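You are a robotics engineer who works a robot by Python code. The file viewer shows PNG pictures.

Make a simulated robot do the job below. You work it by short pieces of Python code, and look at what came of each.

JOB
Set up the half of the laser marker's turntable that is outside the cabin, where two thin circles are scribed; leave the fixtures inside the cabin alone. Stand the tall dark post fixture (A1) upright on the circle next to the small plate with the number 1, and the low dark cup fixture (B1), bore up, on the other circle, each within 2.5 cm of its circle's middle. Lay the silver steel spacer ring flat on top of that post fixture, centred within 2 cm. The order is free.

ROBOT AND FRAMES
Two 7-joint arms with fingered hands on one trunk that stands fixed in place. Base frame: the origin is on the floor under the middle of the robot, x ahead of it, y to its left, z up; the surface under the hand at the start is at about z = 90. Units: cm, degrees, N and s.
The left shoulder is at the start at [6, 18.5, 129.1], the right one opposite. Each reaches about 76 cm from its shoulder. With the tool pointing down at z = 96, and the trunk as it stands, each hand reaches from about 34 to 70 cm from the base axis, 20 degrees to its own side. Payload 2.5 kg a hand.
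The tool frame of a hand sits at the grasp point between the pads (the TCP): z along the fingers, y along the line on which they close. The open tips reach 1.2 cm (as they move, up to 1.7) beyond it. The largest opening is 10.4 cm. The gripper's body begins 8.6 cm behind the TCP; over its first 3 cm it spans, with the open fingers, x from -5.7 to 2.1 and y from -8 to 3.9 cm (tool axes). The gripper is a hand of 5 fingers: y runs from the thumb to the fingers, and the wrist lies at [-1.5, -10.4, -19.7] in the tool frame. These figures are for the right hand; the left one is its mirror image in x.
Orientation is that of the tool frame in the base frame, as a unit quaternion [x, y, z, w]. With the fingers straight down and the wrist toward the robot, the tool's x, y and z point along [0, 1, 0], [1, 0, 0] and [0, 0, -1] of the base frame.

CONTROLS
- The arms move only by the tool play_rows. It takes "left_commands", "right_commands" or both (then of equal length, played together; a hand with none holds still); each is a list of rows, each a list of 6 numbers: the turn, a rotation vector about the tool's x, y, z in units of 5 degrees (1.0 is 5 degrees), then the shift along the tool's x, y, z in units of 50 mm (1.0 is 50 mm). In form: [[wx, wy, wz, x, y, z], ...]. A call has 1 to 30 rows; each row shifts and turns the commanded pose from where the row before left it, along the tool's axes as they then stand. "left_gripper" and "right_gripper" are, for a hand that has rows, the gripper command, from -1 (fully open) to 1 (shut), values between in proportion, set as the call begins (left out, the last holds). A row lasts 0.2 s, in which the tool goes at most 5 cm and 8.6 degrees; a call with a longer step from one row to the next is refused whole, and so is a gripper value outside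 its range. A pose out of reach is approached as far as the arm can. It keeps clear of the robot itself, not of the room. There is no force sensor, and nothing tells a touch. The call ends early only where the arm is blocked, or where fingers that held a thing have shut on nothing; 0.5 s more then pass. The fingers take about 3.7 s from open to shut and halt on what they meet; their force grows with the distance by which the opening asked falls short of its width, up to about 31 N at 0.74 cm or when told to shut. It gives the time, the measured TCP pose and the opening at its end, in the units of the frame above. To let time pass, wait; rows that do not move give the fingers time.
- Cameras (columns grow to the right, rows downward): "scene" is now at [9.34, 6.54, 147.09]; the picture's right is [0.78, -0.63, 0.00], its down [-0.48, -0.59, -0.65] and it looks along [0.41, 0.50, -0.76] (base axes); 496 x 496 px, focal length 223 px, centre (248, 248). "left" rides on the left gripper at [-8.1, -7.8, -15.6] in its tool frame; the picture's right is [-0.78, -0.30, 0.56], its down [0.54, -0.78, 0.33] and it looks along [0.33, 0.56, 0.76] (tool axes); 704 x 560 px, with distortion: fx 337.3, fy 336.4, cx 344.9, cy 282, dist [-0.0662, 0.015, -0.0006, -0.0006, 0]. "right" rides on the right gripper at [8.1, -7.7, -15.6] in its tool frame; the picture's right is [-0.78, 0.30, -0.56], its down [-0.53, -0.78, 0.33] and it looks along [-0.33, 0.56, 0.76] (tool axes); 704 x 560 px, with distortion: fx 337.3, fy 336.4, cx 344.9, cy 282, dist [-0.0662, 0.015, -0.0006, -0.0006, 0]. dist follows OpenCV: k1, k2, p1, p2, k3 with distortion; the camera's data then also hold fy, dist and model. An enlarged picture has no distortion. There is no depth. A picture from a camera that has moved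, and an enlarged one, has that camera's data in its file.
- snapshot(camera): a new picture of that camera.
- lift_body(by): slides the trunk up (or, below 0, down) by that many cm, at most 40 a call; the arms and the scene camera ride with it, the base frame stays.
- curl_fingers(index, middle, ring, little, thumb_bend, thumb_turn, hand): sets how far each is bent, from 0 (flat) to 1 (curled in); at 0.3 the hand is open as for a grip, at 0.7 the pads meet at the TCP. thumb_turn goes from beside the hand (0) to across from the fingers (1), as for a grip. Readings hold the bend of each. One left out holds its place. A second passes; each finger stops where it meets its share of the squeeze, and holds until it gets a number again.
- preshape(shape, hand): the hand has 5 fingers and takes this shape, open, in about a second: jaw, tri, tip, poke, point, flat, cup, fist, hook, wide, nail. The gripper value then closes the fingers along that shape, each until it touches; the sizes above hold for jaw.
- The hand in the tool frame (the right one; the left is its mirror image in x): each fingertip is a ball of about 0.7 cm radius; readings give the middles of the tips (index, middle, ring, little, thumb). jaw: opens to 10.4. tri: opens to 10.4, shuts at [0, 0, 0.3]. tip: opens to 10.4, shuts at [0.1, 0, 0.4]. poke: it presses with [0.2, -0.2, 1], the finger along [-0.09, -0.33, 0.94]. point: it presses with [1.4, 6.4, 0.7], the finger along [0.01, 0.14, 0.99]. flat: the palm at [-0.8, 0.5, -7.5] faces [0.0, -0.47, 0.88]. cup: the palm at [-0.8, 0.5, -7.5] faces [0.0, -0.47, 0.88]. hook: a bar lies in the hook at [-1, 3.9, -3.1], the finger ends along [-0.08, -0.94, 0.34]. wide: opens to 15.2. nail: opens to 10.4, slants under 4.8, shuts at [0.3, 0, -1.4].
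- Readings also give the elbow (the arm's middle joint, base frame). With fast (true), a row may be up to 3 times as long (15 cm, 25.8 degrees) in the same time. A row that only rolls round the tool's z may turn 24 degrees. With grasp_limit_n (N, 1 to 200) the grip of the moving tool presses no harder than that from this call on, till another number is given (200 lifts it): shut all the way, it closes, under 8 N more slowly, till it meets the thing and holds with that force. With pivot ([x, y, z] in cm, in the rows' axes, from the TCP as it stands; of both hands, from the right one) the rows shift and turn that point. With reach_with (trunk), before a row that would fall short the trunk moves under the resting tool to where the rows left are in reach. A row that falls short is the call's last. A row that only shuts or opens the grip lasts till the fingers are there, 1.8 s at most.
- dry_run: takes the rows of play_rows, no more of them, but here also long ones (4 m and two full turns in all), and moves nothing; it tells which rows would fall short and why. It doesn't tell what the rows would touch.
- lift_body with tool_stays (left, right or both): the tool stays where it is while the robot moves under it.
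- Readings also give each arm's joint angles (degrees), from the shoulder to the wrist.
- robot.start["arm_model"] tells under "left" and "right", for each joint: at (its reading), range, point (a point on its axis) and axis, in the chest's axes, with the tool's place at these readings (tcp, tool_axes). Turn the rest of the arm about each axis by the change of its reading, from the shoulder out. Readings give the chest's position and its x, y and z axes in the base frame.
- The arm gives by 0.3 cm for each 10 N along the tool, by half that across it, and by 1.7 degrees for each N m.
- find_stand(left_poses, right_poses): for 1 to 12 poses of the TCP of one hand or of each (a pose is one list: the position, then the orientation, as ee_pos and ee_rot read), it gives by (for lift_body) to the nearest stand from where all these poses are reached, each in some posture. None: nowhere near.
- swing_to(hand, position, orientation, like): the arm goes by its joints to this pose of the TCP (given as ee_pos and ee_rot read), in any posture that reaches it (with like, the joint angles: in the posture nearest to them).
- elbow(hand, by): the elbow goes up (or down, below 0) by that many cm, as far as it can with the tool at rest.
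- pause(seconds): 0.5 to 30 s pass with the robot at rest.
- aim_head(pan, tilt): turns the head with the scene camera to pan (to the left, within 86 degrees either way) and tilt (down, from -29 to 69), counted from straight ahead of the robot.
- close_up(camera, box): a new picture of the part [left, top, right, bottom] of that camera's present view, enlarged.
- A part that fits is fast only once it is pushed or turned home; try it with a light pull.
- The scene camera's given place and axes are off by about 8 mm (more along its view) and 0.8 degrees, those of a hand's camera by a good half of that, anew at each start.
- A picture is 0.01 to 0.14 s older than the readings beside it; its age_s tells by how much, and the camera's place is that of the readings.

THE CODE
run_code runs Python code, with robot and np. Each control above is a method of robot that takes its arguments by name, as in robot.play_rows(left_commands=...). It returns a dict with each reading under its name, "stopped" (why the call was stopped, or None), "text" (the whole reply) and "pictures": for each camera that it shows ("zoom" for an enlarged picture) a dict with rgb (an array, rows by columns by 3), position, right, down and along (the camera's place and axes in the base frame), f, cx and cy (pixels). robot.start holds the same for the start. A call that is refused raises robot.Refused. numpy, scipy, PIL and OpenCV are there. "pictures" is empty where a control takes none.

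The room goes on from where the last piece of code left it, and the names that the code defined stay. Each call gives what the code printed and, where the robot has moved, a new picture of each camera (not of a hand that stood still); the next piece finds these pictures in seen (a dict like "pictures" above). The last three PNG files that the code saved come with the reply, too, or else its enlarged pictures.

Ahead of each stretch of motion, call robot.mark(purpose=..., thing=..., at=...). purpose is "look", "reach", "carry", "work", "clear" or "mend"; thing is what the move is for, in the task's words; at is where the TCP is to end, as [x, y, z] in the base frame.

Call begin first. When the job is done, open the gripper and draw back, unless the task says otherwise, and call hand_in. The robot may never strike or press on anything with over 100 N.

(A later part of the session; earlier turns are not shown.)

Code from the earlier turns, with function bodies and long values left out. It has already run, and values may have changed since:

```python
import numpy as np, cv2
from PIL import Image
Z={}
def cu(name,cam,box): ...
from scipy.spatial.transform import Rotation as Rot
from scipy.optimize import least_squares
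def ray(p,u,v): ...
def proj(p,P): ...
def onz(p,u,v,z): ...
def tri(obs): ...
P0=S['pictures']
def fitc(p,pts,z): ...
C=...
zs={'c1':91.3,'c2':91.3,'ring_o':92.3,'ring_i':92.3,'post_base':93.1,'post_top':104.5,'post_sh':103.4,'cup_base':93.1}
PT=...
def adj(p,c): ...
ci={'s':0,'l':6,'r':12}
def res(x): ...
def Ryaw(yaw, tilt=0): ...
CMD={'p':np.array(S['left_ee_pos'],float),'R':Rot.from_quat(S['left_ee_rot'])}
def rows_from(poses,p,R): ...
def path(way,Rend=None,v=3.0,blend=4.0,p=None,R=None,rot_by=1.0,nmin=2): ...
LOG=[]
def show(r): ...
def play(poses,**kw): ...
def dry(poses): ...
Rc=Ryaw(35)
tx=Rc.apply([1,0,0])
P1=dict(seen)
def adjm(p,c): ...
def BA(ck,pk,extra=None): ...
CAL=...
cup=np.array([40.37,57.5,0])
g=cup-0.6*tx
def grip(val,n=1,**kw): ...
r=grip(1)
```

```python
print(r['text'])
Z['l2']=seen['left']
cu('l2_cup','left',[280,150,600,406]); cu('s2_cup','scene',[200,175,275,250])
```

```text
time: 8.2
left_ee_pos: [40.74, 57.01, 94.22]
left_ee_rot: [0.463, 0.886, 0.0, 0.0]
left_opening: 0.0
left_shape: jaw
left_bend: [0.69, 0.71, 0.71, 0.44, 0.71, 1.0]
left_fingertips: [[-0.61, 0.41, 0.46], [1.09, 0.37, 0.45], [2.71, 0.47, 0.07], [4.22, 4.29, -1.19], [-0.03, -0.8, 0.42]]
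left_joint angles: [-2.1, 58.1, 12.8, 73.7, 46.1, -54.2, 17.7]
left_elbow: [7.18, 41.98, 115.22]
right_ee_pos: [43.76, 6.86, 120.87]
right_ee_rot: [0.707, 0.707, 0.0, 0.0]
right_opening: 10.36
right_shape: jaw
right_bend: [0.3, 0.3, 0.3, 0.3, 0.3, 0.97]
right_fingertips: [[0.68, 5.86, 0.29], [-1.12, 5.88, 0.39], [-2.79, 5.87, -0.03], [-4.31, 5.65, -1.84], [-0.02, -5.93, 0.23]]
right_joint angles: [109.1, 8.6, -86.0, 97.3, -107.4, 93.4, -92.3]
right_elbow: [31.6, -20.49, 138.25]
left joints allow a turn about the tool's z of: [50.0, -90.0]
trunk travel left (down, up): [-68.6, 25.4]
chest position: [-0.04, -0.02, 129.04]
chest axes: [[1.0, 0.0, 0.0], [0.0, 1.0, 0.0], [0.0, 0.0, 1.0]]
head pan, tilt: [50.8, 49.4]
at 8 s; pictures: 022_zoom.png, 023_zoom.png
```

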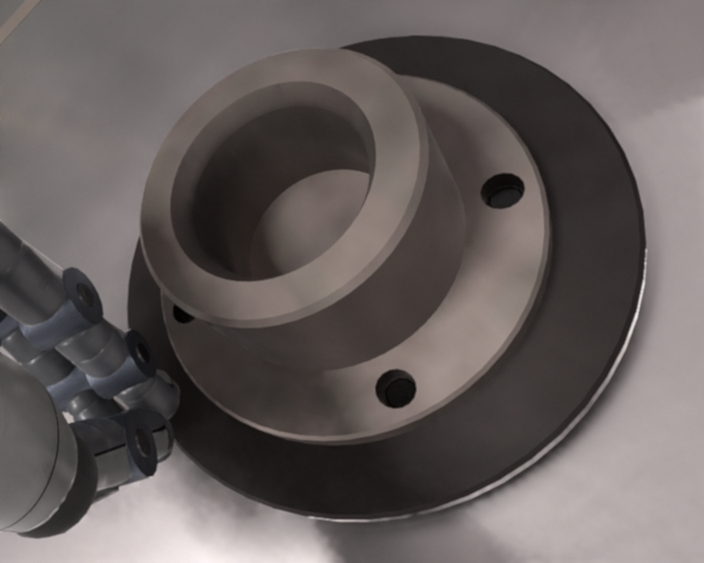

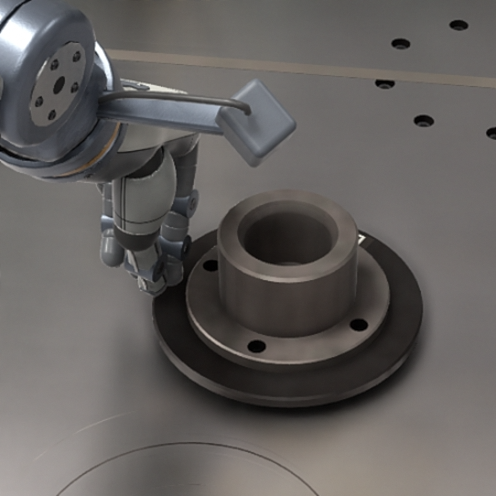

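```python
def cam(n): return adjm(Z[n],CAL['slr'.index(n[0])])
print(fitc(cam('l2_cup'),[(171,207),(305,81),(375,150),(252,282)],95.95))
print(fitc(cam('l2_cup'),[(420,36),(643,250),(365,517),(127,310)],90.95))
print(fitc(cam('s2_cup'),[(238,234),(285,200),(338,233),(290,266)],95.95))
for n,pts in [('l2_cup',[(502,191),(396,388)]),('s2_cup',[(359,325),(257,346)])]:
    print([onz(cam(n),u,v,91.95).round(2) for u,v in pts])
c2=np.r_[fitc(cam('l2_cup'),[(171,207),(305,81),(375,150),(252,282)],95.95)[0][:2],94.2]
print('in tool',Rc.inv().apply(c2-np.array(r['left_ee_pos'])))
def overlay(n,rr,name,scale=1,extra=()):
    p=cam(n); im=np.ascontiguousarray(p['rgb']).copy()
    im=cv2.resize(im,None,fx=scale,fy=scale,interpolation=cv2.INTER_CUBIC)
    R=Rot.from_quat(rr['left_ee_rot']); T=R.apply(rr['left_fingertips'])+rr['left_ee_pos']
    for t in T:
        u=proj(p,t)[0]*scale; rad=0.7*p['f']*scale/((t-p['position'])@p['along'])
        cv2.circle(im,(int(u[0]),int(u[1])),int(rad),(0,255,0),1)
    for (cx,cy,cz,rr_) in extra:
        a=np.linspace(0,2*np.pi,90); U=proj(p,np.c_[cx+rr_*np.cos(a),cy+rr_*np.sin(a),cz+0*a])*scale
        cv2.polylines(im,[U.round().astype(np.int32)],True,(255,60,60),1)
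    Image.fromarray(im).save(name)
overlay('l1',LOG[0],'a.png',2,[(40.37,57.5,95.9,3.75)]); overlay('s1_hand',LOG[0],'b.png',2,[(40.37,57.5,95.9,3.75)]); overlay('l2_cup',r,'c.png',1)
```

```text
(array([46.58, 53.51,  2.68]), np.float64(0.01))
(array([46.57, 53.52,  7.48]), np.float64(0.02))
(array([46.52, 53.44,  2.65]), np.float64(0.01))
[array([47.84, 48.96, 91.95]), array([42.54, 51.  , 91.95])]
[array([47.75, 48.84, 91.95]), array([42.47, 50.94, 91.95])]
in tool [-6.21671854  2.77633041  0.02      ]
at 8 s; pictures: a.png, b.png, c.png
```

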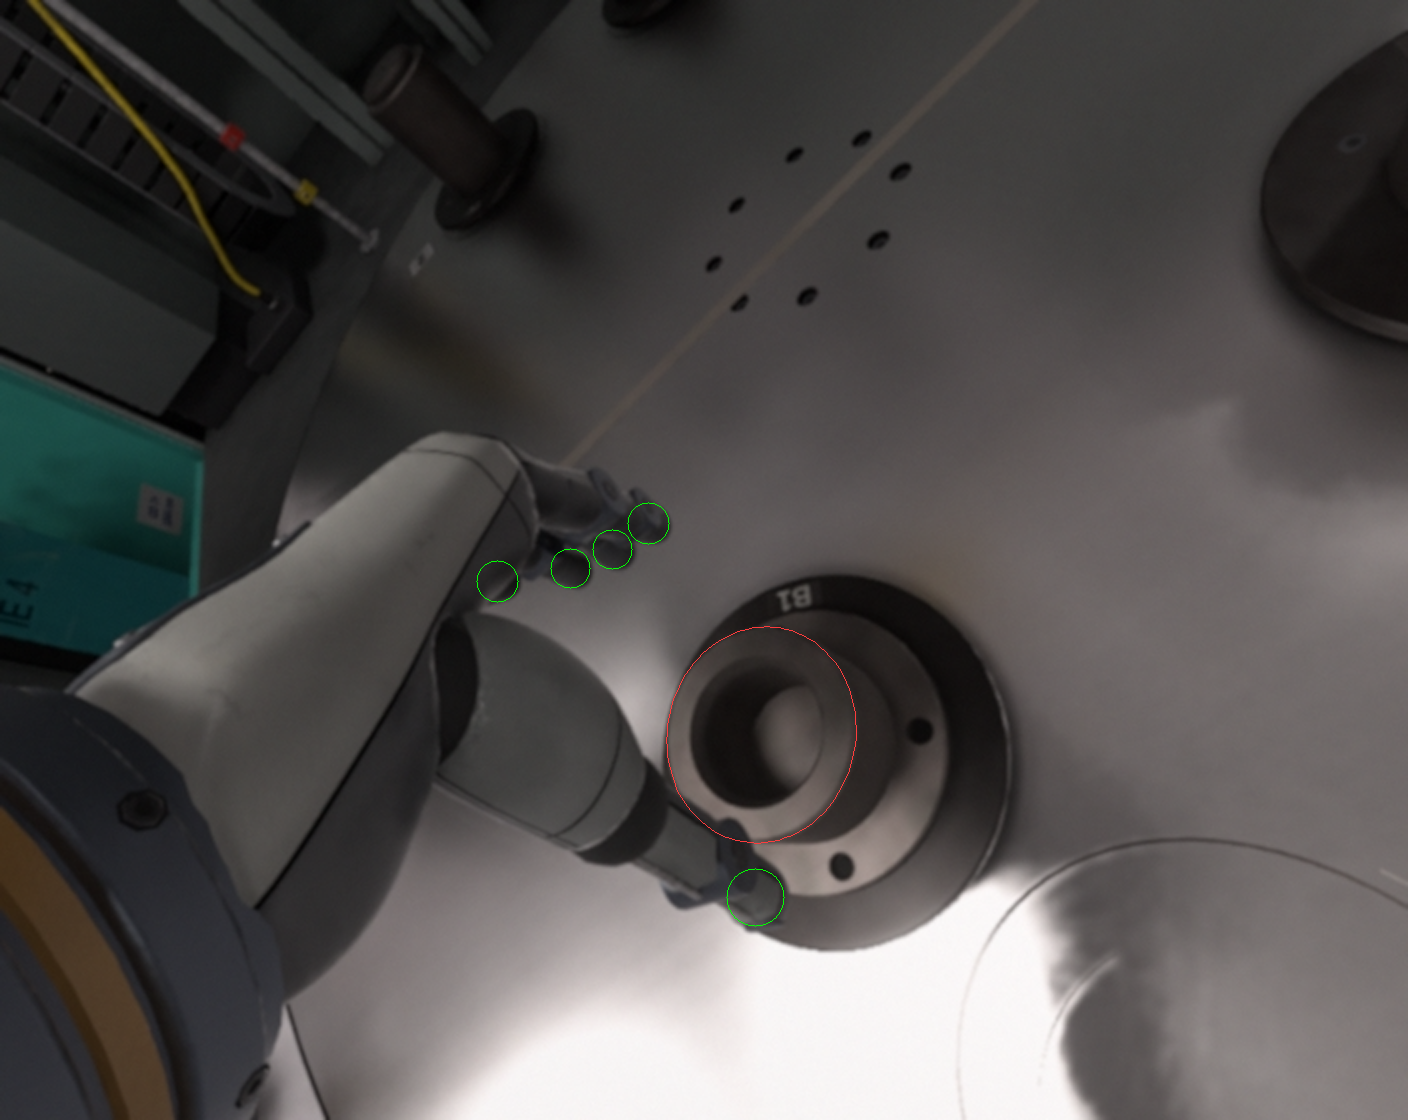

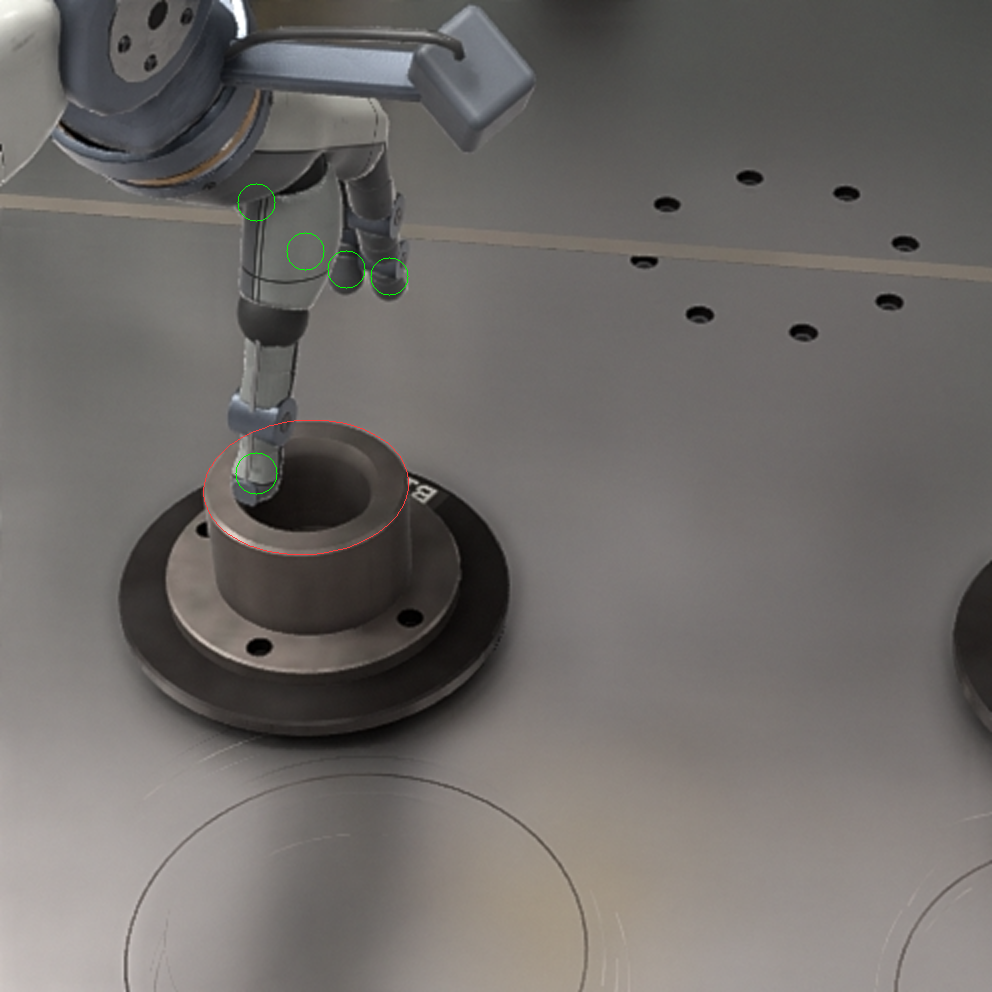

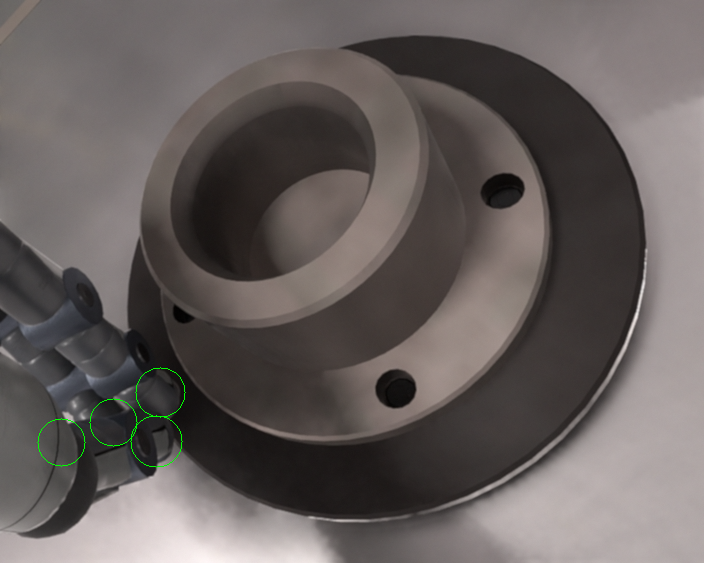

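```python
def intool(X,rr,h='left'): return Rot.from_quat(rr[h+'_ee_rot']).inv().apply(np.array(X)-rr[h+'_ee_pos']).round(2)
X,e=tri([(cam('l1'),366,424),(cam('s1_hand'),145,207)]); print('thumb IP disc',intool(X,LOG[0]),e)
X,e=tri([(cam('l1'),302,244),(cam('s1_hand'),199,106)]); print('index PIP disc',intool(X,LOG[0]),e)
X,e=tri([(cam('l1'),322,253),(cam('s1_hand'),202,128)]); print('index DIP disc',intool(X,LOG[0]),e)
X,e=tri([(cam('l1'),316,408),(cam('s1_hand'),136,162)]); print('thumb MCP',intool(X,LOG[0]),e)
cu('s_rh','scene',[376,165,496,285]); cu('r_rh','right',[260,200,500,470]); cu('l2_f','left',[210,210,390,410])
```

```text
thumb IP disc [-0.97 -5.06 -1.88] [0.05, 0.05]
index PIP disc [-1.41  4.66 -3.36] [0.02, 0.02]
index DIP disc [-1.34  5.22 -1.19] [0.03, 0.03]
thumb MCP [-0.4  -4.25 -4.61] [0.08, 0.08]
at 8 s; pictures: 024_zoom.png, 025_zoom.png, 026_zoom.png
```

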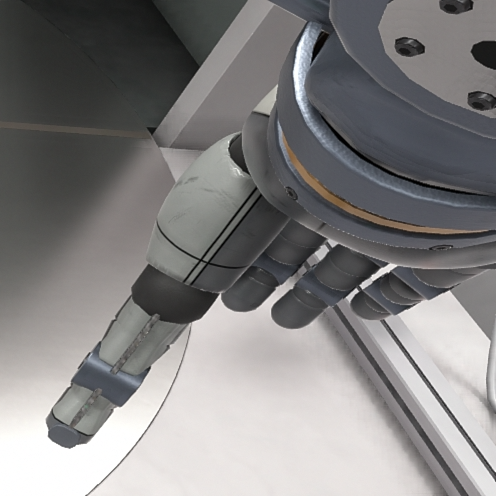

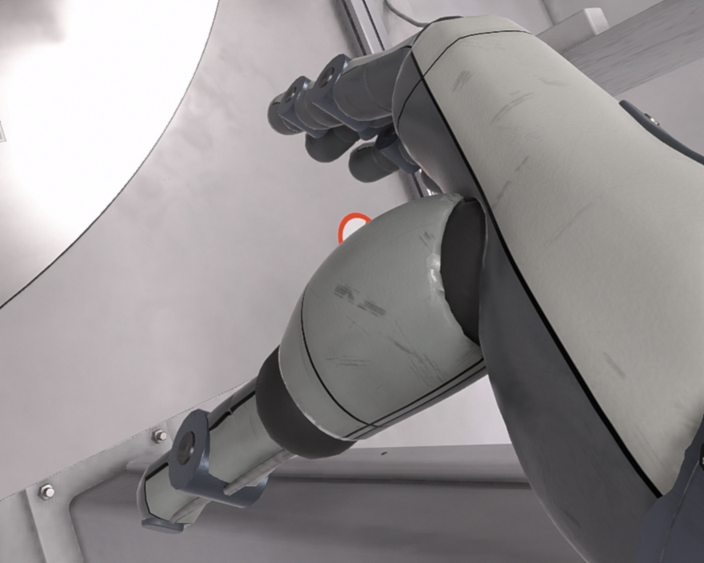

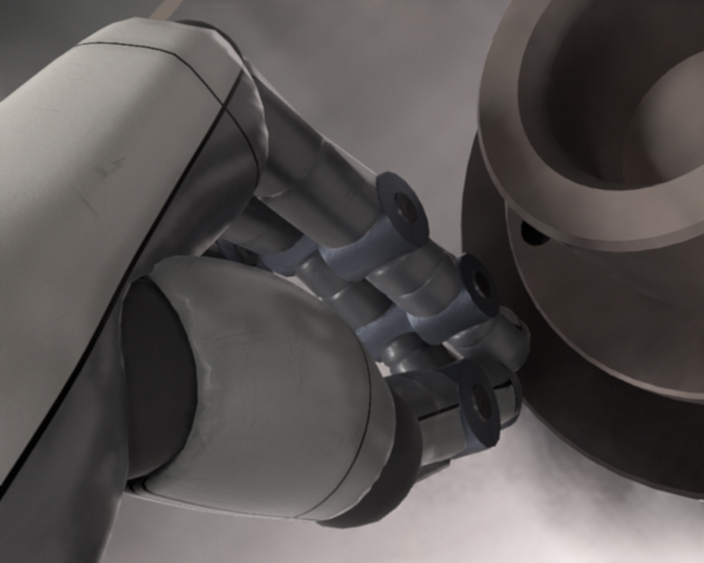

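```python
def ontoolx(n,u,v,xx,rr,h='left'):
    o,d=ray(cam(n),u,v); R=Rot.from_quat(rr[h+'_ee_rot']); o=R.inv().apply(o-rr[h+'_ee_pos']); d=R.inv().apply(d)
    return (o+d*(xx-o[0])/d[0]).round(2)
print('shut PIP',ontoolx('l2_f',404,207,-1.45,r),'DIP',ontoolx('l2_f',481,283,-1.38,r),'thumb IP',ontoolx('l2_f',483,402,-0.97,r),'thumb MCP',ontoolx('l2_f',350,455,0,r))
print('open PIP',ontoolx('r_rh',329,76,1.45,r,'right'),'DIP',ontoolx('r_rh',292,95,1.38,r,'right'),'thumb IP',ontoolx('r_rh',186,446,0.97,r,'right'),'thumb MCP',ontoolx('r_rh',316,397,0,r,'right'),'tip',ontoolx('r_rh',170,495,0,r,'right'),'idx tip',ontoolx('r_rh',290,112,0.65,r,'right'))
print('open L PIP',ontoolx('l1',302,244,-1.45,LOG[0]),'DIP',ontoolx('l1',322,253,-1.38,LOG[0]),'IP',ontoolx('l1',366,424,-.97,LOG[0]))
print('thenar inner edge',[ontoolx('r_rh',u,v,0,r,'right') for u,v in [(285,340),(305,285),(345,240),(400,207),(450,195)]])
print('bore',fitc(cam('l2_cup'),[(192,222),(308,106),(250,125)],95.55),fitc(cam('l1_cup'),[(138,240),(215,152),(165,175)],95.55))
for z in (91,92,92.5,93): print(z,fitc(cam('l2_cup'),[(251,245),(280,195),(345,170)],z))
```

```text
shut PIP [-1.45  1.64 -3.51] DIP [-1.38  0.71 -1.37] thumb IP [-0.97 -1.75 -2.03] thumb MCP [ 0.   -2.66 -4.77]
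open PIP [ 1.45  5.24 -2.63] DIP [ 1.38  5.79 -0.45] thumb IP [ 0.97 -5.01 -1.14] thumb MCP [ 0.   -3.69 -4.09] tip [ 0.   -5.76  0.83] idx tip [0.65 6.35 0.92]
open L PIP [-1.45  4.55 -3.48] DIP [-1.38  5.08 -1.35] IP [-0.97 -5.08 -1.99]
thenar inner edge [array([ 0.  , -2.16, -2.21]), array([ 0.  , -0.7 , -2.34]), array([ 0.  ,  0.27, -3.53]), array([ 0.  ,  0.62, -5.33]), array([ 0.  ,  0.38, -6.86])]
bore (array([46.24, 53.17,  2.51]), np.float64(0.0)) (array([40.32, 57.45,  2.35]), np.float64(0.0))
91 (array([46.91, 53.86,  2.46]), np.float64(0.0))
92 (array([46.49, 53.43,  2.33]), np.float64(0.0))
92.5 (array([46.28, 53.22,  2.26]), np.float64(0.0))
93 (array([46.07, 53.  ,  2.2 ]), np.float64(0.0))
at 8 s; pictures: none, as the robot has not moved
```

```python
Rw=Ryaw(40,-9); print('tool z',Rw.apply([0,0,1]).round(2),'tool y',Rw.apply([0,1,0]).round(2))
hy=np.array([np.cos(np.radians(40)),np.sin(np.radians(40)),0]); hx=Rw.apply([1,0,0])
cup=np.array([46.57,53.5,0]); off=3.03*hy-0.1*hx; g=cup+off
ps=path([[CMD['p'][0],CMD['p'][1],100],[g[0],g[1],100],[g[0],g[1],94.2]],Rw,v=2.5,blend=2.5,rot_by=0.75)
t=robot.dry_run(left_commands=rows_from(ps,CMD['p'],CMD['R']))['text']; print(len(ps),t)
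if 'fall short' not in t:
    robot.mark(purpose='mend',thing='low dark cup fixture (B1)',at=[float(g[0]),float(g[1]),94.2])
    r=play(ps,left_gripper=0.31)
```

```text
tool z [-0.12 -0.1  -0.99] tool y [ 0.76  0.63 -0.16]
9 every row is in reach
left fingertips at the last pose, as now bent (base frame): [[49.5, 55.2, 93.7], [48.3, 56.4, 93.8], [47.5, 57.8, 94.1], [49.5, 61.6, 94.6], [48.4, 55.2, 94.0]]
t 10.7 stopped None pos [48.86, 55.62, 93.96] cmd [48.96 55.37 94.2 ] rot err [ 0.24 -0.02 -0.16] open 3.6
 tips [[-0.56, 2.51, 0.36], [1.09, 2.54, 0.4], [2.85, 2.53, 0.02], [4.26, 2.85, -1.24], [0.04, -2.6, 0.21]] bend [0.56, 0.56, 0.57, 0.56, 0.55, 1.0] 
 joints [44.9, 47.6, -12.8, 38.0, 36.1, -61.3, 12.3] elbow [20.52, 38.08, 117.15] chest [-0.04, -0.02, 129.04]
at 11 s; pictures: scene, left
```

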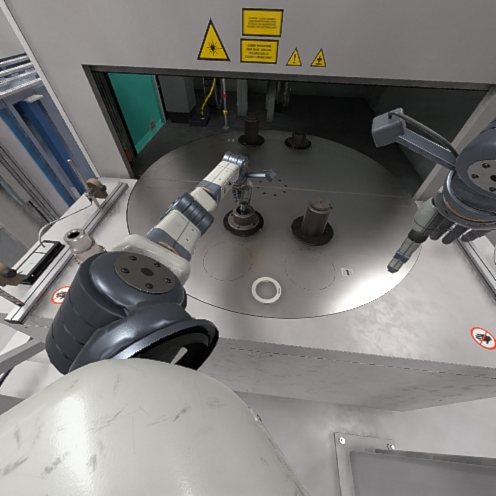

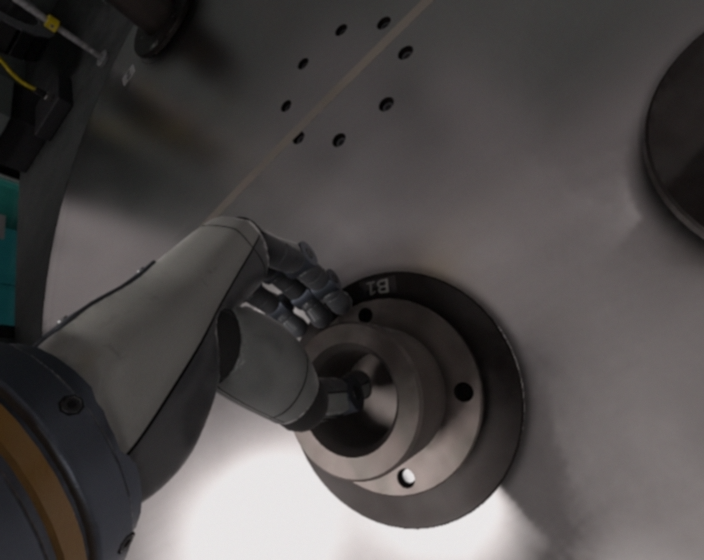

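```python
Z['l3']=seen['left']
print(fitc(cam('l3'),[(400,272),(524,400),(418,528),(500,330),(500,480)],90.95))
robot.mark(purpose='reach',thing='low dark cup fixture (B1)',at=[float(g[0]),float(g[1]),94.2])
r=grip(1)
cu('l3_cup','left',[230,255,590,543])
```

```text
(array([46.42, 53.39,  7.49]), np.float64(0.08))
t 12.6 stopped None pos [48.95, 55.39, 94.13] cmd [48.96 55.37 94.2 ] rot err [-0.07 -0.12 -0.05] open 0.36
 tips [[-0.53, 1.01, 0.36], [1.3, 0.75, 0.45], [2.83, 0.26, -0.08], [4.33, 0.53, -1.17], [0.1, -1.12, 0.24]] bend [0.68, 0.69, 0.71, 0.71, 0.66, 1.0] 
 joints [44.5, 47.7, -12.8, 38.6, 36.2, -61.2, 12.6] elbow [20.55, 38.26, 116.98] chest [-0.05, -0.05, 129.04]
at 13 s; pictures: scene, left, 031_zoom.png
```

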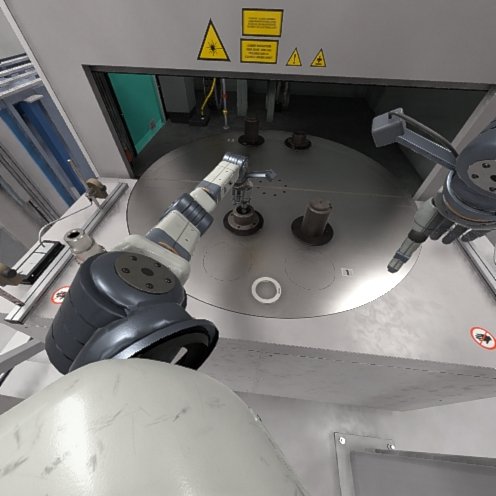

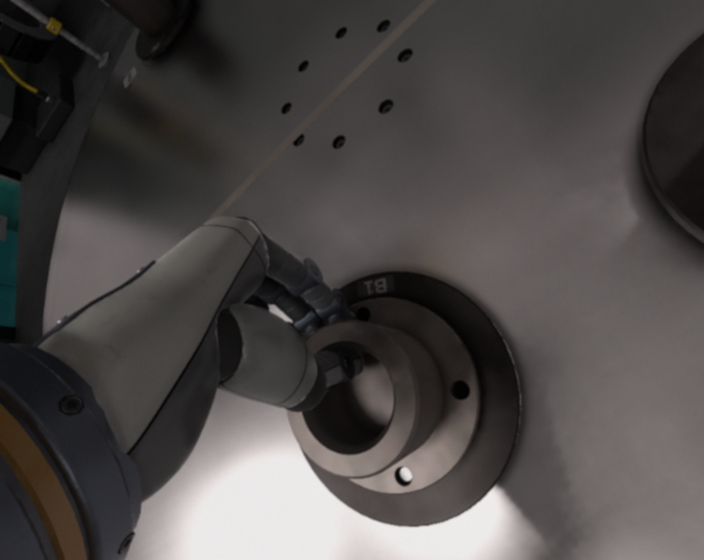

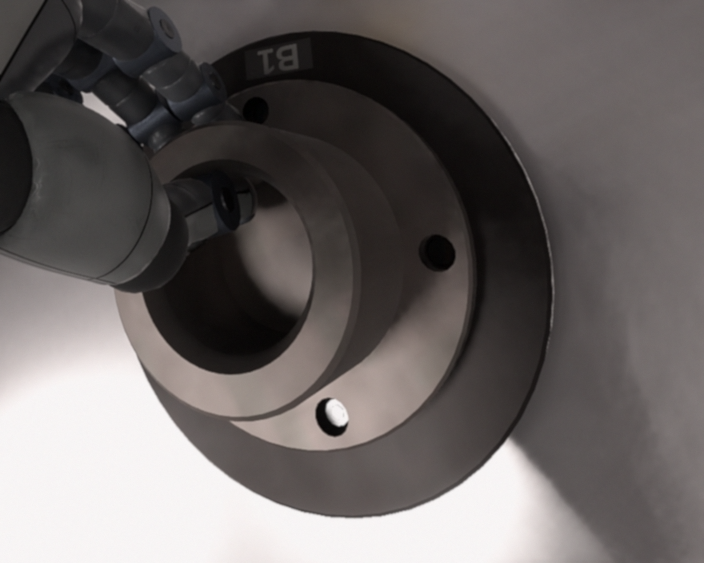

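```python
a,_=fitc(cam('l3_cup'),[(305,31),(553,290),(357,516),(140,358),(500,135)],90.95); print(a,_)
off=CMD['p']-np.r_[a[:2],CMD['p'][2]]; print('off',off)
tgt=np.array([31.97,42.97,94.2])+off
robot.mark(purpose='carry',thing='low dark cup fixture (B1)',at=[float(v) for v in tgt])
d=(tgt-CMD['p']); d/=np.linalg.norm(d)
r=play(path([CMD['p']+[0,0,2.5],CMD['p']+[0,0,3.5]+d*1.0],v=1.2,blend=1))
cu('l4_cup','left',[230,255,590,543]); cu('s4_cup','scene',[200,170,280,250])
```

```text
[46.6  53.63  7.47] 0.05
off [2.35539342 1.74104201 0.        ]
t 14.8 stopped None pos [48.11, 54.86, 97.6] cmd [48.15 54.78 97.7 ] rot err [-0.43 -0.08 -0.05] open 0.32
 tips [[-0.5, 1.09, 0.41], [1.41, 0.81, 0.29], [2.83, 0.26, -0.08], [4.33, 0.53, -1.17], [0.0, -1.2, 0.32]] bend [0.67, 0.69, 0.71, 0.71, 0.66, 1.0] 
 joints [39.0, 52.1, -10.3, 52.4, 37.6, -69.3, 17.8] elbow [18.17, 39.5, 117.2] chest [0.09, 0.17, 129.15]
at 15 s; pictures: scene, left, 034_zoom.png, 035_zoom.png
```

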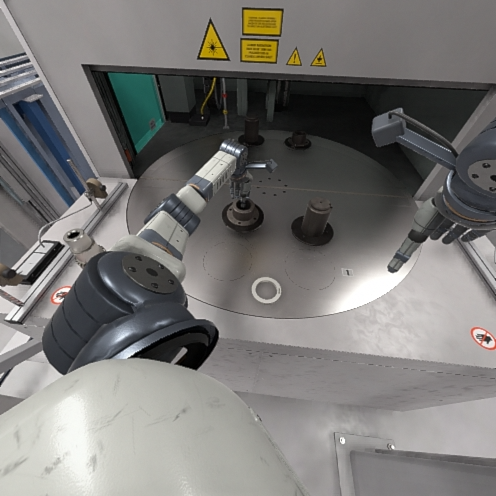

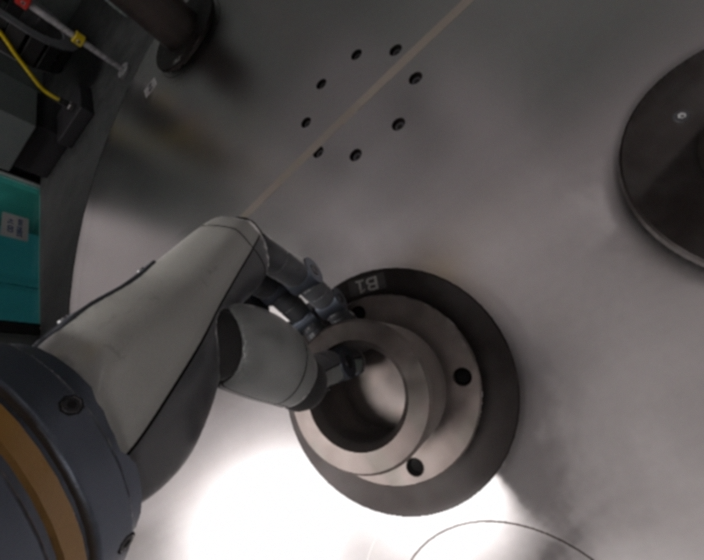

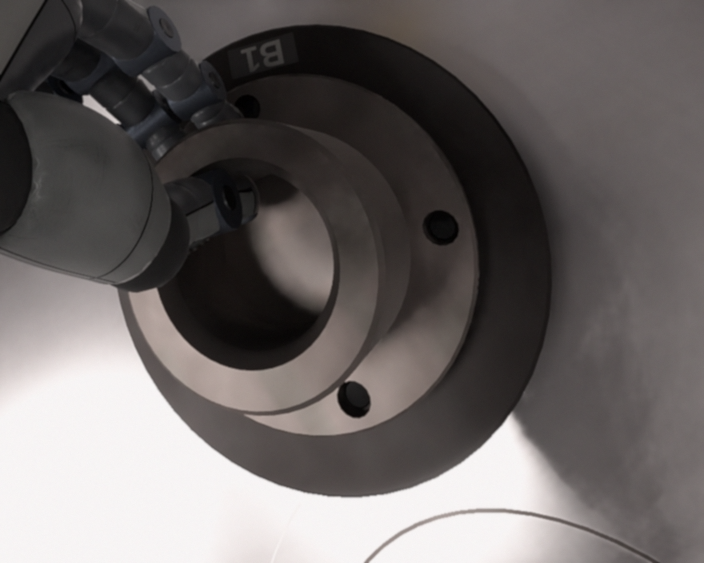

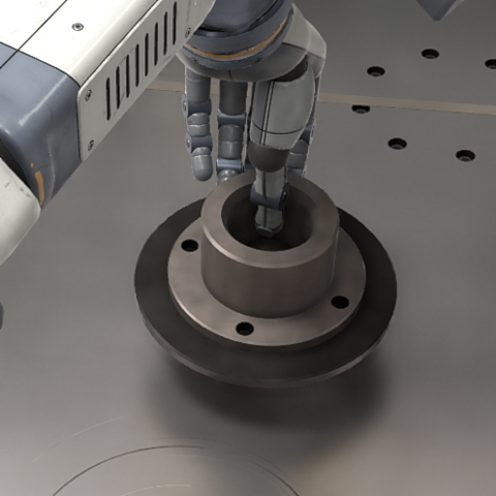

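```python
def fit3d(obs,c0):
    # obs: (picture name, pts, height along axis, radius)
    def f(a):
        n=np.array([a[3],a[4],1.]);n/=np.linalg.norm(n); out=[]
        for nm,pts,h,rad in obs:
            c=a[:3]+n*h; p=cam(nm)
            for u,v in pts:
                o,d=ray(p,u,v); X=o+d*((c-o)@n)/(d@n); out.append(np.linalg.norm(X-c)-rad)
        return out
    s=least_squares(f,[*c0,0,0]); n=np.array([*s.x[3:],1]);n/=np.linalg.norm(n)
    print('centre',s.x[:3].round(2),'axis',n.round(3),'tilt',np.degrees(np.arccos(n[2])).round(1),'res',np.abs(s.fun).max().round(2)); return s.x[:3],n
cc,nn=fit3d([('l4_cup',[(312,25),(551,280),(352,496),(130,330),(500,125)],0.95,7.49),('l4_cup',[(260,369),(339,262),(240,158),(160,295)],5.98,2.67),('l4_cup',[(441,228),(353,399),(246,106)],1.97,4.75),
('s4_cup',[(135,285),(397,288),(272,377)],0.95,7.49),('s4_cup',[(189,245),(245,329),(340,302)],1.97,4.75),('s4_cup',[(220,213),(319,217),(268,252)],5.98,2.67)],[46,53,93])
print(cc-np.array(r['left_ee_pos']))
```

```text
centre [45.94 53.09 93.21] axis [-0.014 -0.081  0.997] tilt 4.7 res 0.34
[-2.17318529 -1.77029799 -4.38656399]
at 15 s; pictures: none, as the robot has not moved
```

```python
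tgt=np.array([31.97+2.15,42.97+1.85,94.1])
robot.mark(purpose='carry',thing='low dark cup fixture (B1)',at=[float(v) for v in tgt])
ps=path([[tgt[0],tgt[1],97.7],[tgt[0],tgt[1],95.2]],v=2.5,blend=2.5)+[(tgt+[0,0,0.5],Rw),(tgt,Rw)]
r=play(ps)
cu('s5_cup','scene',[185,215,270,300])
```

```text
t 17.7 stopped None pos [33.99, 44.98, 94.18] cmd [34.12 44.82 94.1 ] rot err [ 0.49  0.25 -0.18] open 0.32
 tips [[-0.79, 0.83, 0.42], [0.95, 1.02, 0.41], [2.69, 0.26, -0.01], [4.33, 0.53, -1.17], [0.22, -1.3, 0.3]] bend [0.69, 0.68, 0.71, 0.71, 0.66, 1.0] 
 joints [-24.6, 55.8, 21.5, 107.8, 39.1, -73.2, 45.7] elbow [1.53, 41.05, 115.28] chest [0.02, 0.11, 129.14]
at 18 s; pictures: scene, left, 038_zoom.png
```

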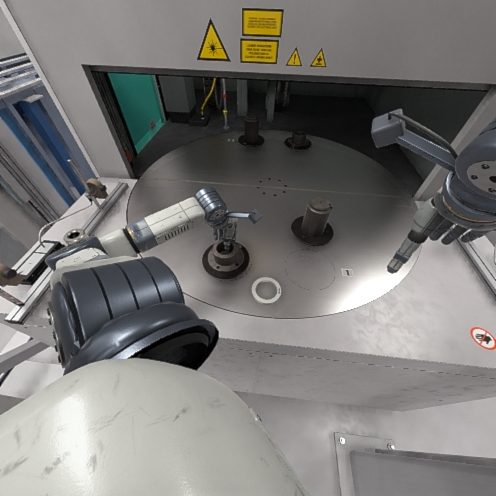

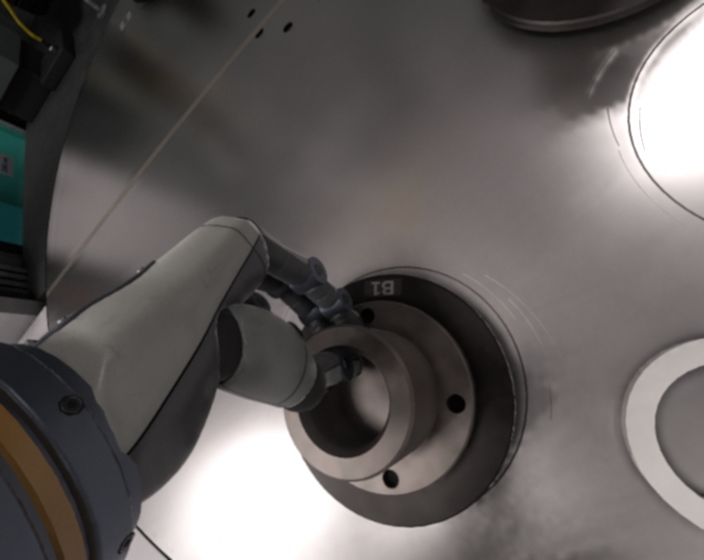

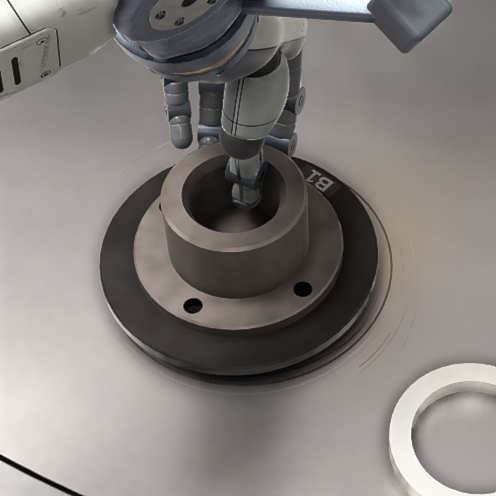

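```python
Z['l5']=seen['left']
print('cup',fitc(cam('s5_cup'),[(99,262),(378,245),(240,364),(140,182),(335,175)],90.95),fitc(cam('l5'),[(398,274),(515,400),(412,526),(345,503)],90.95))
def Rside(phi,pitch):
    a,b=np.radians([phi,pitch]); z=np.array([np.cos(a)*np.cos(b),np.sin(a)*np.cos(b),-np.sin(b)]); y=np.array([-np.sin(a),np.cos(a),0])
    return Rot.from_matrix(np.stack([np.cross(y,z),y,z],1))
def hd(phi): return np.array([np.cos(np.radians(phi)),np.sin(np.radians(phi)),0])
post=np.array([62.8,34.85,99.2]); c1=np.array([50.15,24.6,99.2])
Rp=Rside(-10,12); Rq=Rside(-25,12)
gp=post-1.0*hd(-10); pre=gp-8*Rp.apply([0,0,1]); gq=c1-1.0*hd(-25)
print(np.degrees((Rw.inv()*Rp).magnitude()))
dry([(CMD['p']+[0,0,5.5],Rw),(pre,Rp),(gp,Rp),(gp+[0,0,2.5],Rp),(gq+[0,0,2.5],Rq),(gq,Rq),(gq-7*Rq.apply([0,0,1]),Rq),([34,27,97],Ryaw(45)),([34,27,91.6],Ryaw(45)),([38,26.5,106],Ryaw(45)),([50.15,24.6,107],Ryaw(45)),([50.15,24.6,103.4],Ryaw(45))])
```

```text
cup (array([31.65, 43.54,  7.48]), np.float64(0.1)) (array([31.48, 43.1 ,  7.42]), np.float64(0.04))
89.34458139196785
every row is in reach
left fingertips at the last pose, as now bent (base frame): [[51.2, 24.7, 102.9], [50.2, 26.0, 102.9], [48.3, 26.7, 103.3], [47.4, 28.1, 104.5], [49.0, 23.9, 103.0]]
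at 18 s; pictures: scene
```

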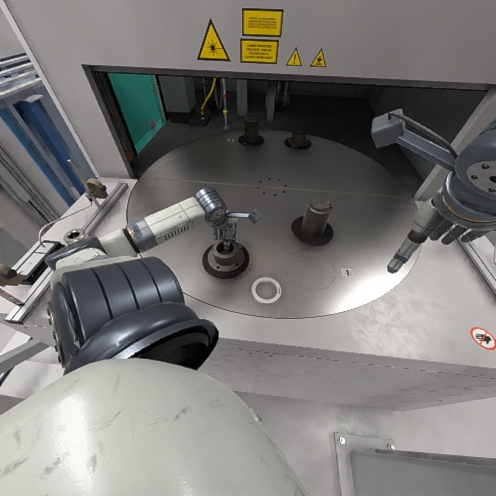

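```python
import itertools
# rough point cloud of the left hand in its tool frame
HB=[p for p in itertools.product(np.linspace(-2.4,5.8,5),np.linspace(-6.8,7.4,8),np.linspace(-12.9,1.2,8))]
for c_ in ([1.5,-10.4,-19.7],[1.5,-7.1,-15.3],[1.5,-5,-12.5]):
    for d_ in itertools.product([-1,0,1],repeat=3):
        if any(d_): HB.append(np.array(c_)+5*np.array(d_)/np.linalg.norm(d_))
HB=np.array(HB)
def clear(ps,cyls):
    out=[]
    for p,R in ps:
        W=R.apply(HB)+p; row=[W[:,2].min()-90]
        for (cx,cy,rad,top) in cyls:
            dr=np.linalg.norm(W[:,:2]-[cx,cy],axis=1)-rad; dz=W[:,2]-top
            row.append(np.where((dr>0)&(dz>0),np.hypot(dr,dz),np.maximum(dr,dz)).min())
        out.append(row)
    return np.array(out).round(1)
up=CMD['p']+[0,0,5.5]
ps=path([[44,40,104],pre],Rp,v=3,blend=8,p=up,R=Rw)
cl=clear(ps,[(31.6,43.3,3.75,96),(62.8,34.85,3.9,103),(62.8,34.85,7.5,91.3)]); print(len(ps),cl.T)
if cl.min()>1.0:
    robot.mark(purpose='clear',thing='low dark cup fixture (B1)',at=[float(v) for v in up])
    r=play([(CMD['p'],Rw)]*4+path([up],v=2),left_gripper=0.31)
    robot.mark(purpose='reach',thing='tall dark post fixture (A1)',at=[float(v) for v in gp])
    r=play(ps,left_gripper=-1)
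    r=robot.preshape(shape='tri',hand='left'); show(r)
```

```text
16 [[ 7.4  7.7  8.   8.3  8.5  8.5  8.2  7.8  7.5  7.1  6.7  6.2  5.8  5.3
   5.1  4.9]
 [ 2.5  2.6  2.6  2.7  2.6  2.5  3.2  4.8  6.   6.8  7.1  6.9  6.2  5.6
   5.8  6.1]
 [20.6 19.6 18.3 17.1 15.9 14.8 13.7 12.5 11.3 10.   8.8  7.4  6.1  4.9
   3.8  3.3]
 [18.2 17.6 16.9 16.4 16.1 15.8 15.4 15.1 14.3 13.1 11.4  9.5  7.5  5.7
   4.4  3.9]]
t 21.2 stopped None pos [34.07, 44.83, 99.51] cmd [34.12 44.82 99.6 ] rot err [-0.02  0.23 -0.18] open 3.64
 tips [[-0.62, 2.57, 0.4], [0.97, 2.47, 0.38], [2.64, 2.6, 0.03], [4.18, 2.73, -1.15], [-0.04, -2.53, 0.31]] bend [0.56, 0.56, 0.56, 0.56, 0.56, 1.0] 
 joints [-25.4, 58.6, 29.7, 113.1, 44.0, -81.5, 45.2] elbow [2.02, 42.39, 116.21] chest [-0.0, 0.06, 129.14]
t 24.9 stopped None pos [54.1, 36.42, 100.74] cmd [ 54.11  36.38 100.86] rot err [-0.18  0.12 -0.27] open 9.73
 tips [[-0.64, 5.8, 0.32], [1.18, 5.86, 0.45], [2.76, 6.02, -0.02], [4.28, 5.7, -1.93], [-0.01, -5.96, 0.15]] bend [0.3, 0.3, 0.3, 0.3, 0.35, 0.97] 
 joints [3.5, -2.5, 25.6, 95.0, -9.5, -16.9, 88.6] elbow [9.42, 18.29, 102.38] chest [-0.0, 0.06, 129.1]
t 25.8 stopped None pos [54.08, 36.47, 100.78] cmd [ 54.11  36.38 100.86] rot err [-0.2   0.14 -0.1 ] open 9.53
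 tips [[-0.84, 5.81, 0.36], [0.8, 5.87, 0.38], [2.53, -0.73, -5.07], [3.69, -0.93, -5.82], [0.0, -6.04, 0.1]] bend [0.31, 0.3, 0.93, 0.93, 0.35, 0.98] 
 joints [3.5, -2.5, 25.7, 95.1, -9.5, -17.0, 88.5] elbow [9.42, 18.29, 102.38] chest [-0.0, 0.06, 129.1]
at 26 s; pictures: scene, left
```

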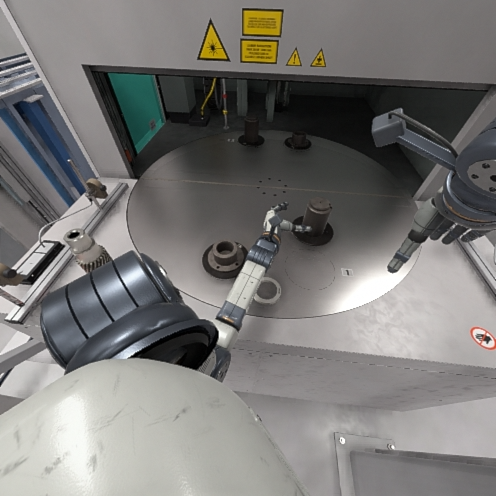

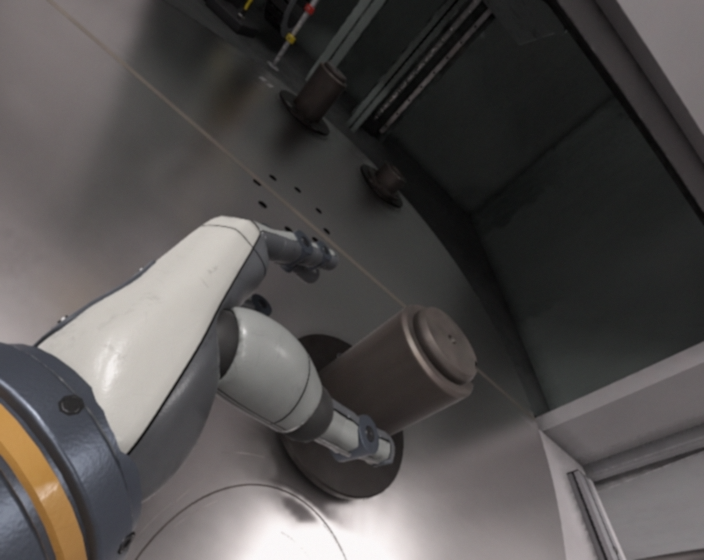

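```python
Z['l6']=seen['left']; R6=r
cu('l6_post','left',[270,290,510,510]); cu('r6_post','right',[0,40,200,240]); cu('s6_post','scene',[255,185,345,275])
```

```text
at 28 s; pictures: 046_zoom.png, 047_zoom.png, 048_zoom.png
```

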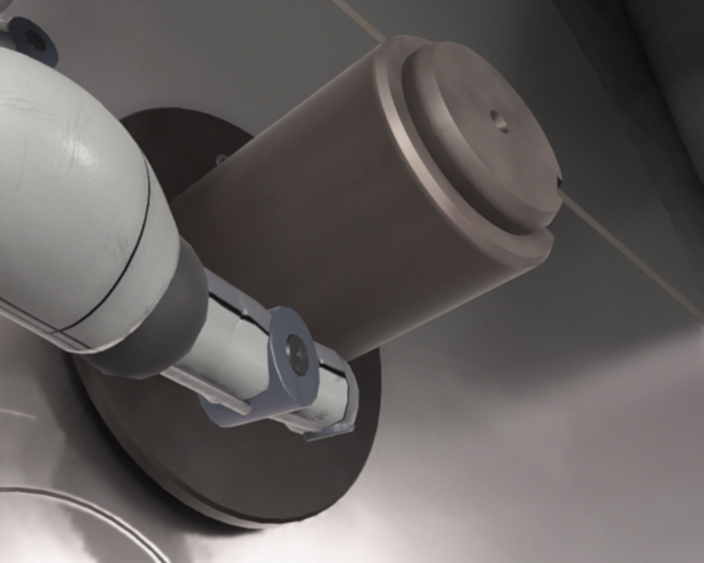

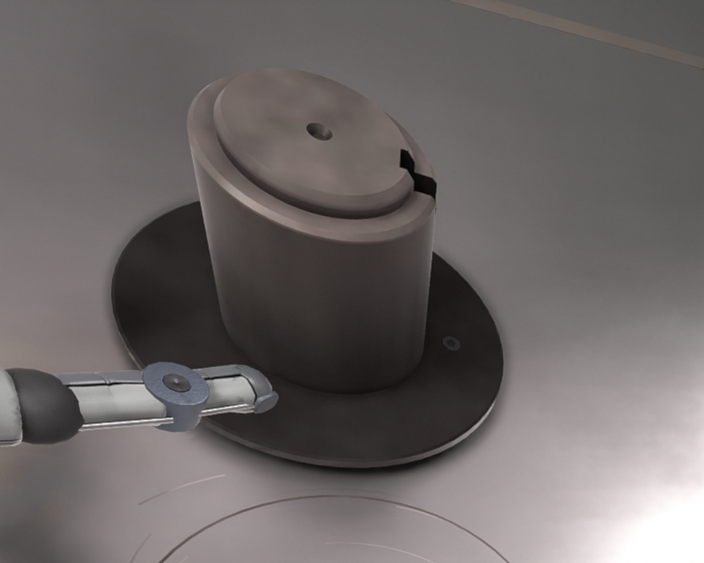

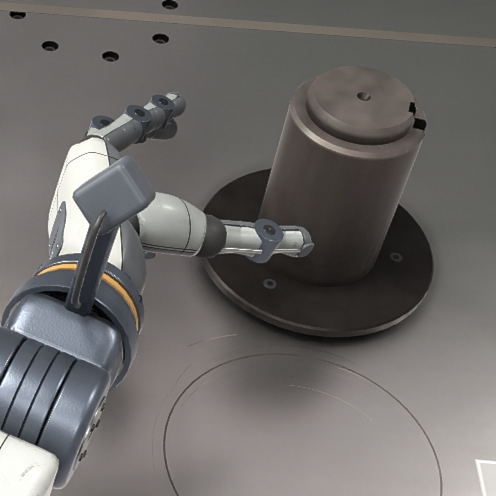

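```python
cu('l6_top','left',[380,295,505,405]); cu('l6_holes','left',[240,160,350,250])
```

```text
at 29 s; pictures: 049_zoom.png, 050_zoom.png
```

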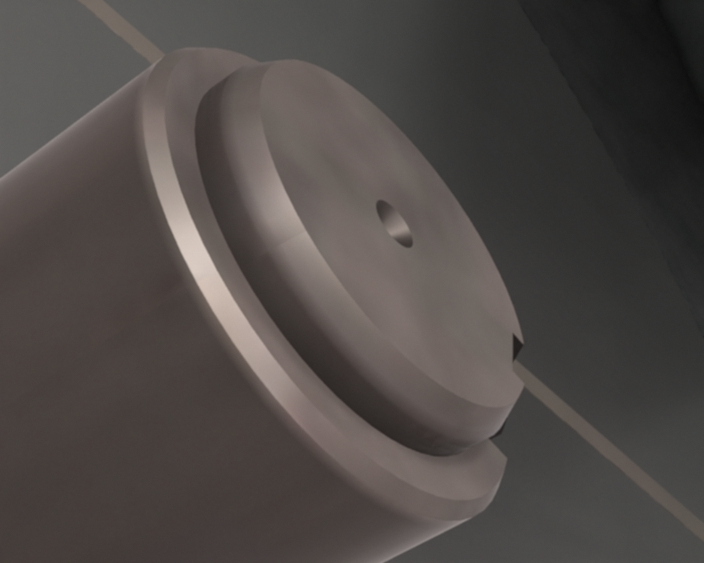

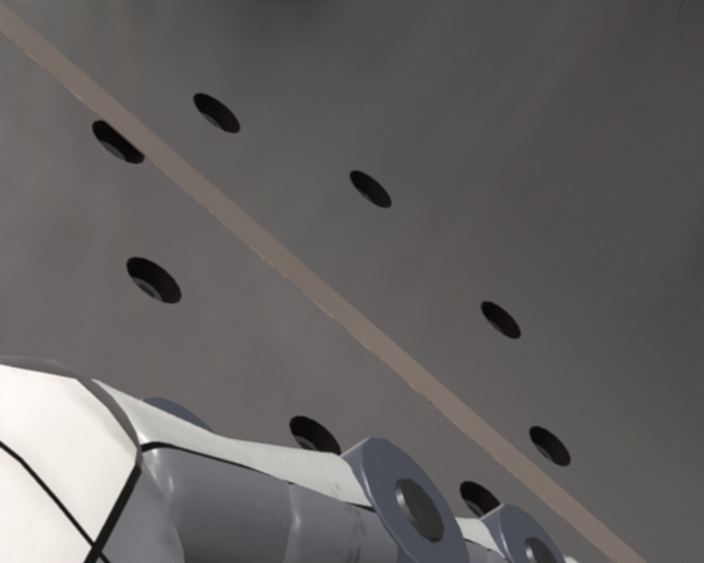

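```python
PT['ptop']+= [('l6_top',395,223.5)]
PT['h0']+=[('l6_holes',154,280)];PT['h6']+=[('l6_holes',217,113)];PT['h5']+=[('l6_holes',370.5,189)];PT['h4']+=[('l6_holes',501,319.5)];PT['h3']+=[('l6_holes',550,446)]
PT['tIP']=[('l6_post',297,355),('r6_post',177,382),('s6_post',269,229)]
C['post_top']+=[('l6_top',[(260,100),(301,230),(400,356),(490,407),(295,60),(400,135),(490,260)])]
C['post_sh']+=[('l6_top',[(142,120),(198,281),(280,408),(380,497),(450,520)])]
C['boss_ft']=[('l6_top',[(195,135),(240,265),(330,383),(440,456)]),('r_post',[(237,110),(280,188),(395,226)])]; zs['boss_ft']=102
C['sh_top']=[('l6_top',[(164,110),(215,269),(300,390),(400,478),(470,500)])]; zs['sh_top']=102
def ex(D): return list((D['boss_ft'][:2]-D['ptop'][:2])/0.03)+list((D['sh_top'][:3]-D['boss_ft'][:3])/0.03)+[(D['post_top'][2]-D['ptop'][2])/0.03]
CAL,D=BA(['c1','c2','ring_o','ring_i','post_base','post_top','post_sh','boss_ft','sh_top','cup_base','cup_bore','cup_fl','cup_top'],list(PT),ex)
print(intool(D['tIP'],R6))
```

```text
cost 34.319920681097884 342
[[ 0.08  0.43 -0.61 -0.52  0.65 -0.47]
 [ 0.14  0.13 -0.49 -0.1   0.22 -0.26]
 [ 0.62  0.34 -0.49 -0.5   0.48  0.07]]
c1 [50.04 24.33 89.95  7.81] [0.18 0.12 0.23 0.05]
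c2 [31.85 42.93 89.95  7.79] [0.12 0.18 0.23 0.05]
ring_o [33.83 26.85 90.99  4.2 ] [0.14 0.12 0.24 0.04]
ring_i [33.83 26.84 91.    3.13] [0.14 0.12 0.24 0.04]
post_base [62.89 34.58 91.2   7.45] [0.18 0.12 0.21 0.05]
post_top [ 62.87  34.59 103.02   2.88] [0.18 0.12 0.14 0.03]
post_sh [ 62.88  34.57 101.79   3.89] [0.18 0.12 0.16 0.04]
boss_ft [ 62.92  34.62 102.08   3.11] [0.18 0.12 0.15 0.07]
sh_top [ 62.91  34.63 102.08   3.76] [0.18 0.12 0.15 0.09]
cup_base [40.28 57.28 91.22  7.49] [0.08 0.16 0.2  0.05]
cup_bore [40.28 57.26 96.26  2.65] [0.09 0.17 0.17 0.04]
cup_fl [40.27 57.29 92.07  5.59] [0.09 0.16 0.2  0.05]
cup_top [40.3  57.27 96.13  3.73] [0.09 0.16 0.17 0.04]
ptop [ 62.92  34.61 103.03] [0.18 0.12 0.14]
s1 [57.79 33.97 91.31] [0.22 0.15 0.29]
s2 [65.82 30.45 91.44] [0.27 0.14 0.31]
pl1 [57.8  18.04 89.96] [0.21 0.11 0.24]
pl2 [60.19 15.7  89.98] [0.23 0.11 0.24]
pl3 [58.16 13.75 89.97] [0.22 0.11 0.24]
pl4 [55.79 16.1  89.96] [0.21 0.11 0.24]
rl [36.4  24.25 91.05] [0.16 0.11 0.29]
ch [41.45 52.67 92.24] [0.11 0.17 0.23]
ch2 [36.19 54.86 92.27] [0.09 0.17 0.21]
h0 [64.71 62.15 89.97] [0.2  0.25 0.23]
h1 [67.46 58.3  89.97] [0.23 0.23 0.24]
h2 [72.1  57.52 89.97] [0.25 0.23 0.23]
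h3 [75.94 60.3  89.97] [0.27 0.24 0.24]
h4 [76.68 64.95 89.97] [0.27 0.27 0.24]
h5 [73.92 68.77 89.97] [0.25 0.29 0.24]
h6 [69.29 69.56 89.97] [0.23 0.29 0.24]
tIP [ 51.43  31.24 101.98] [0.19 0.13 0.21]
[-0.81 -5.61 -1.93]
at 29 s; pictures: none, as the robot has not moved
```

```python
post=np.array([62.9,34.6,99.2]); gp=post-1.05*hd(-10)
robot.mark(purpose='reach',thing='tall dark post fixture (A1)',at=[float(v) for v in gp])
r=play(path([gp],Rp,v=2.0))
r=grip(-0.27,grasp_limit_n=22)
cu('l7_post','left',[220,200,600,504]); cu('r7_post','right',[0,10,220,230]); cu('s7_post','scene',[265,175,355,265])
print('top',tri([(cam('r7_post'),*proj(cam('r7_post'),D['ptop'])[0]),(cam('s7_post'),*proj(cam('s7_post'),D['ptop'])[0])]),[proj(cam(n),D['ptop']).round() for n in('l7_post','r7_post','s7_post')])
```

```text
t 30.2 stopped None pos [61.94, 35.0, 99.01] cmd [61.87 34.78 99.2 ] rot err [-0.2   0.14 -0.1 ] open 9.54
 tips [[-0.84, 5.81, 0.36], [0.8, 5.87, 0.38], [2.49, -0.6, -5.4], [3.65, -0.8, -6.19], [-0.02, -5.85, 0.15]] bend [0.31, 0.3, 0.95, 0.96, 0.35, 0.97] 
 joints [19.7, -3.1, 26.0, 72.1, -36.7, -9.3, 108.7] elbow [17.02, 17.9, 104.26] chest [0.01, 0.06, 129.09]
t 31.6 stopped None pos [61.81, 34.86, 99.03] cmd [61.87 34.78 99.2 ] rot err [-0.02  0.12 -0.25] open 6.96
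 tips [[-0.9, 4.35, 0.44], [0.93, 4.34, 0.38], [2.58, -0.73, -6.03], [3.6, -0.7, -6.56], [0.03, -4.38, 0.27]] bend [0.42, 0.43, 0.98, 0.99, 0.44, 0.99] 
 joints [19.5, -3.0, 25.8, 72.4, -36.4, -9.6, 108.7] elbow [16.78, 18.15, 104.24] chest [-0.02, 0.06, 129.09]
top (array([ 62.91,  34.6 , 103.04]), [0.0, 0.0]) [array([[332., 192.]]), array([[287., 196.]]), array([[308., 152.]])]
at 32 s; pictures: scene, left, 053_zoom.png, 054_zoom.png, 055_zoom.png
```

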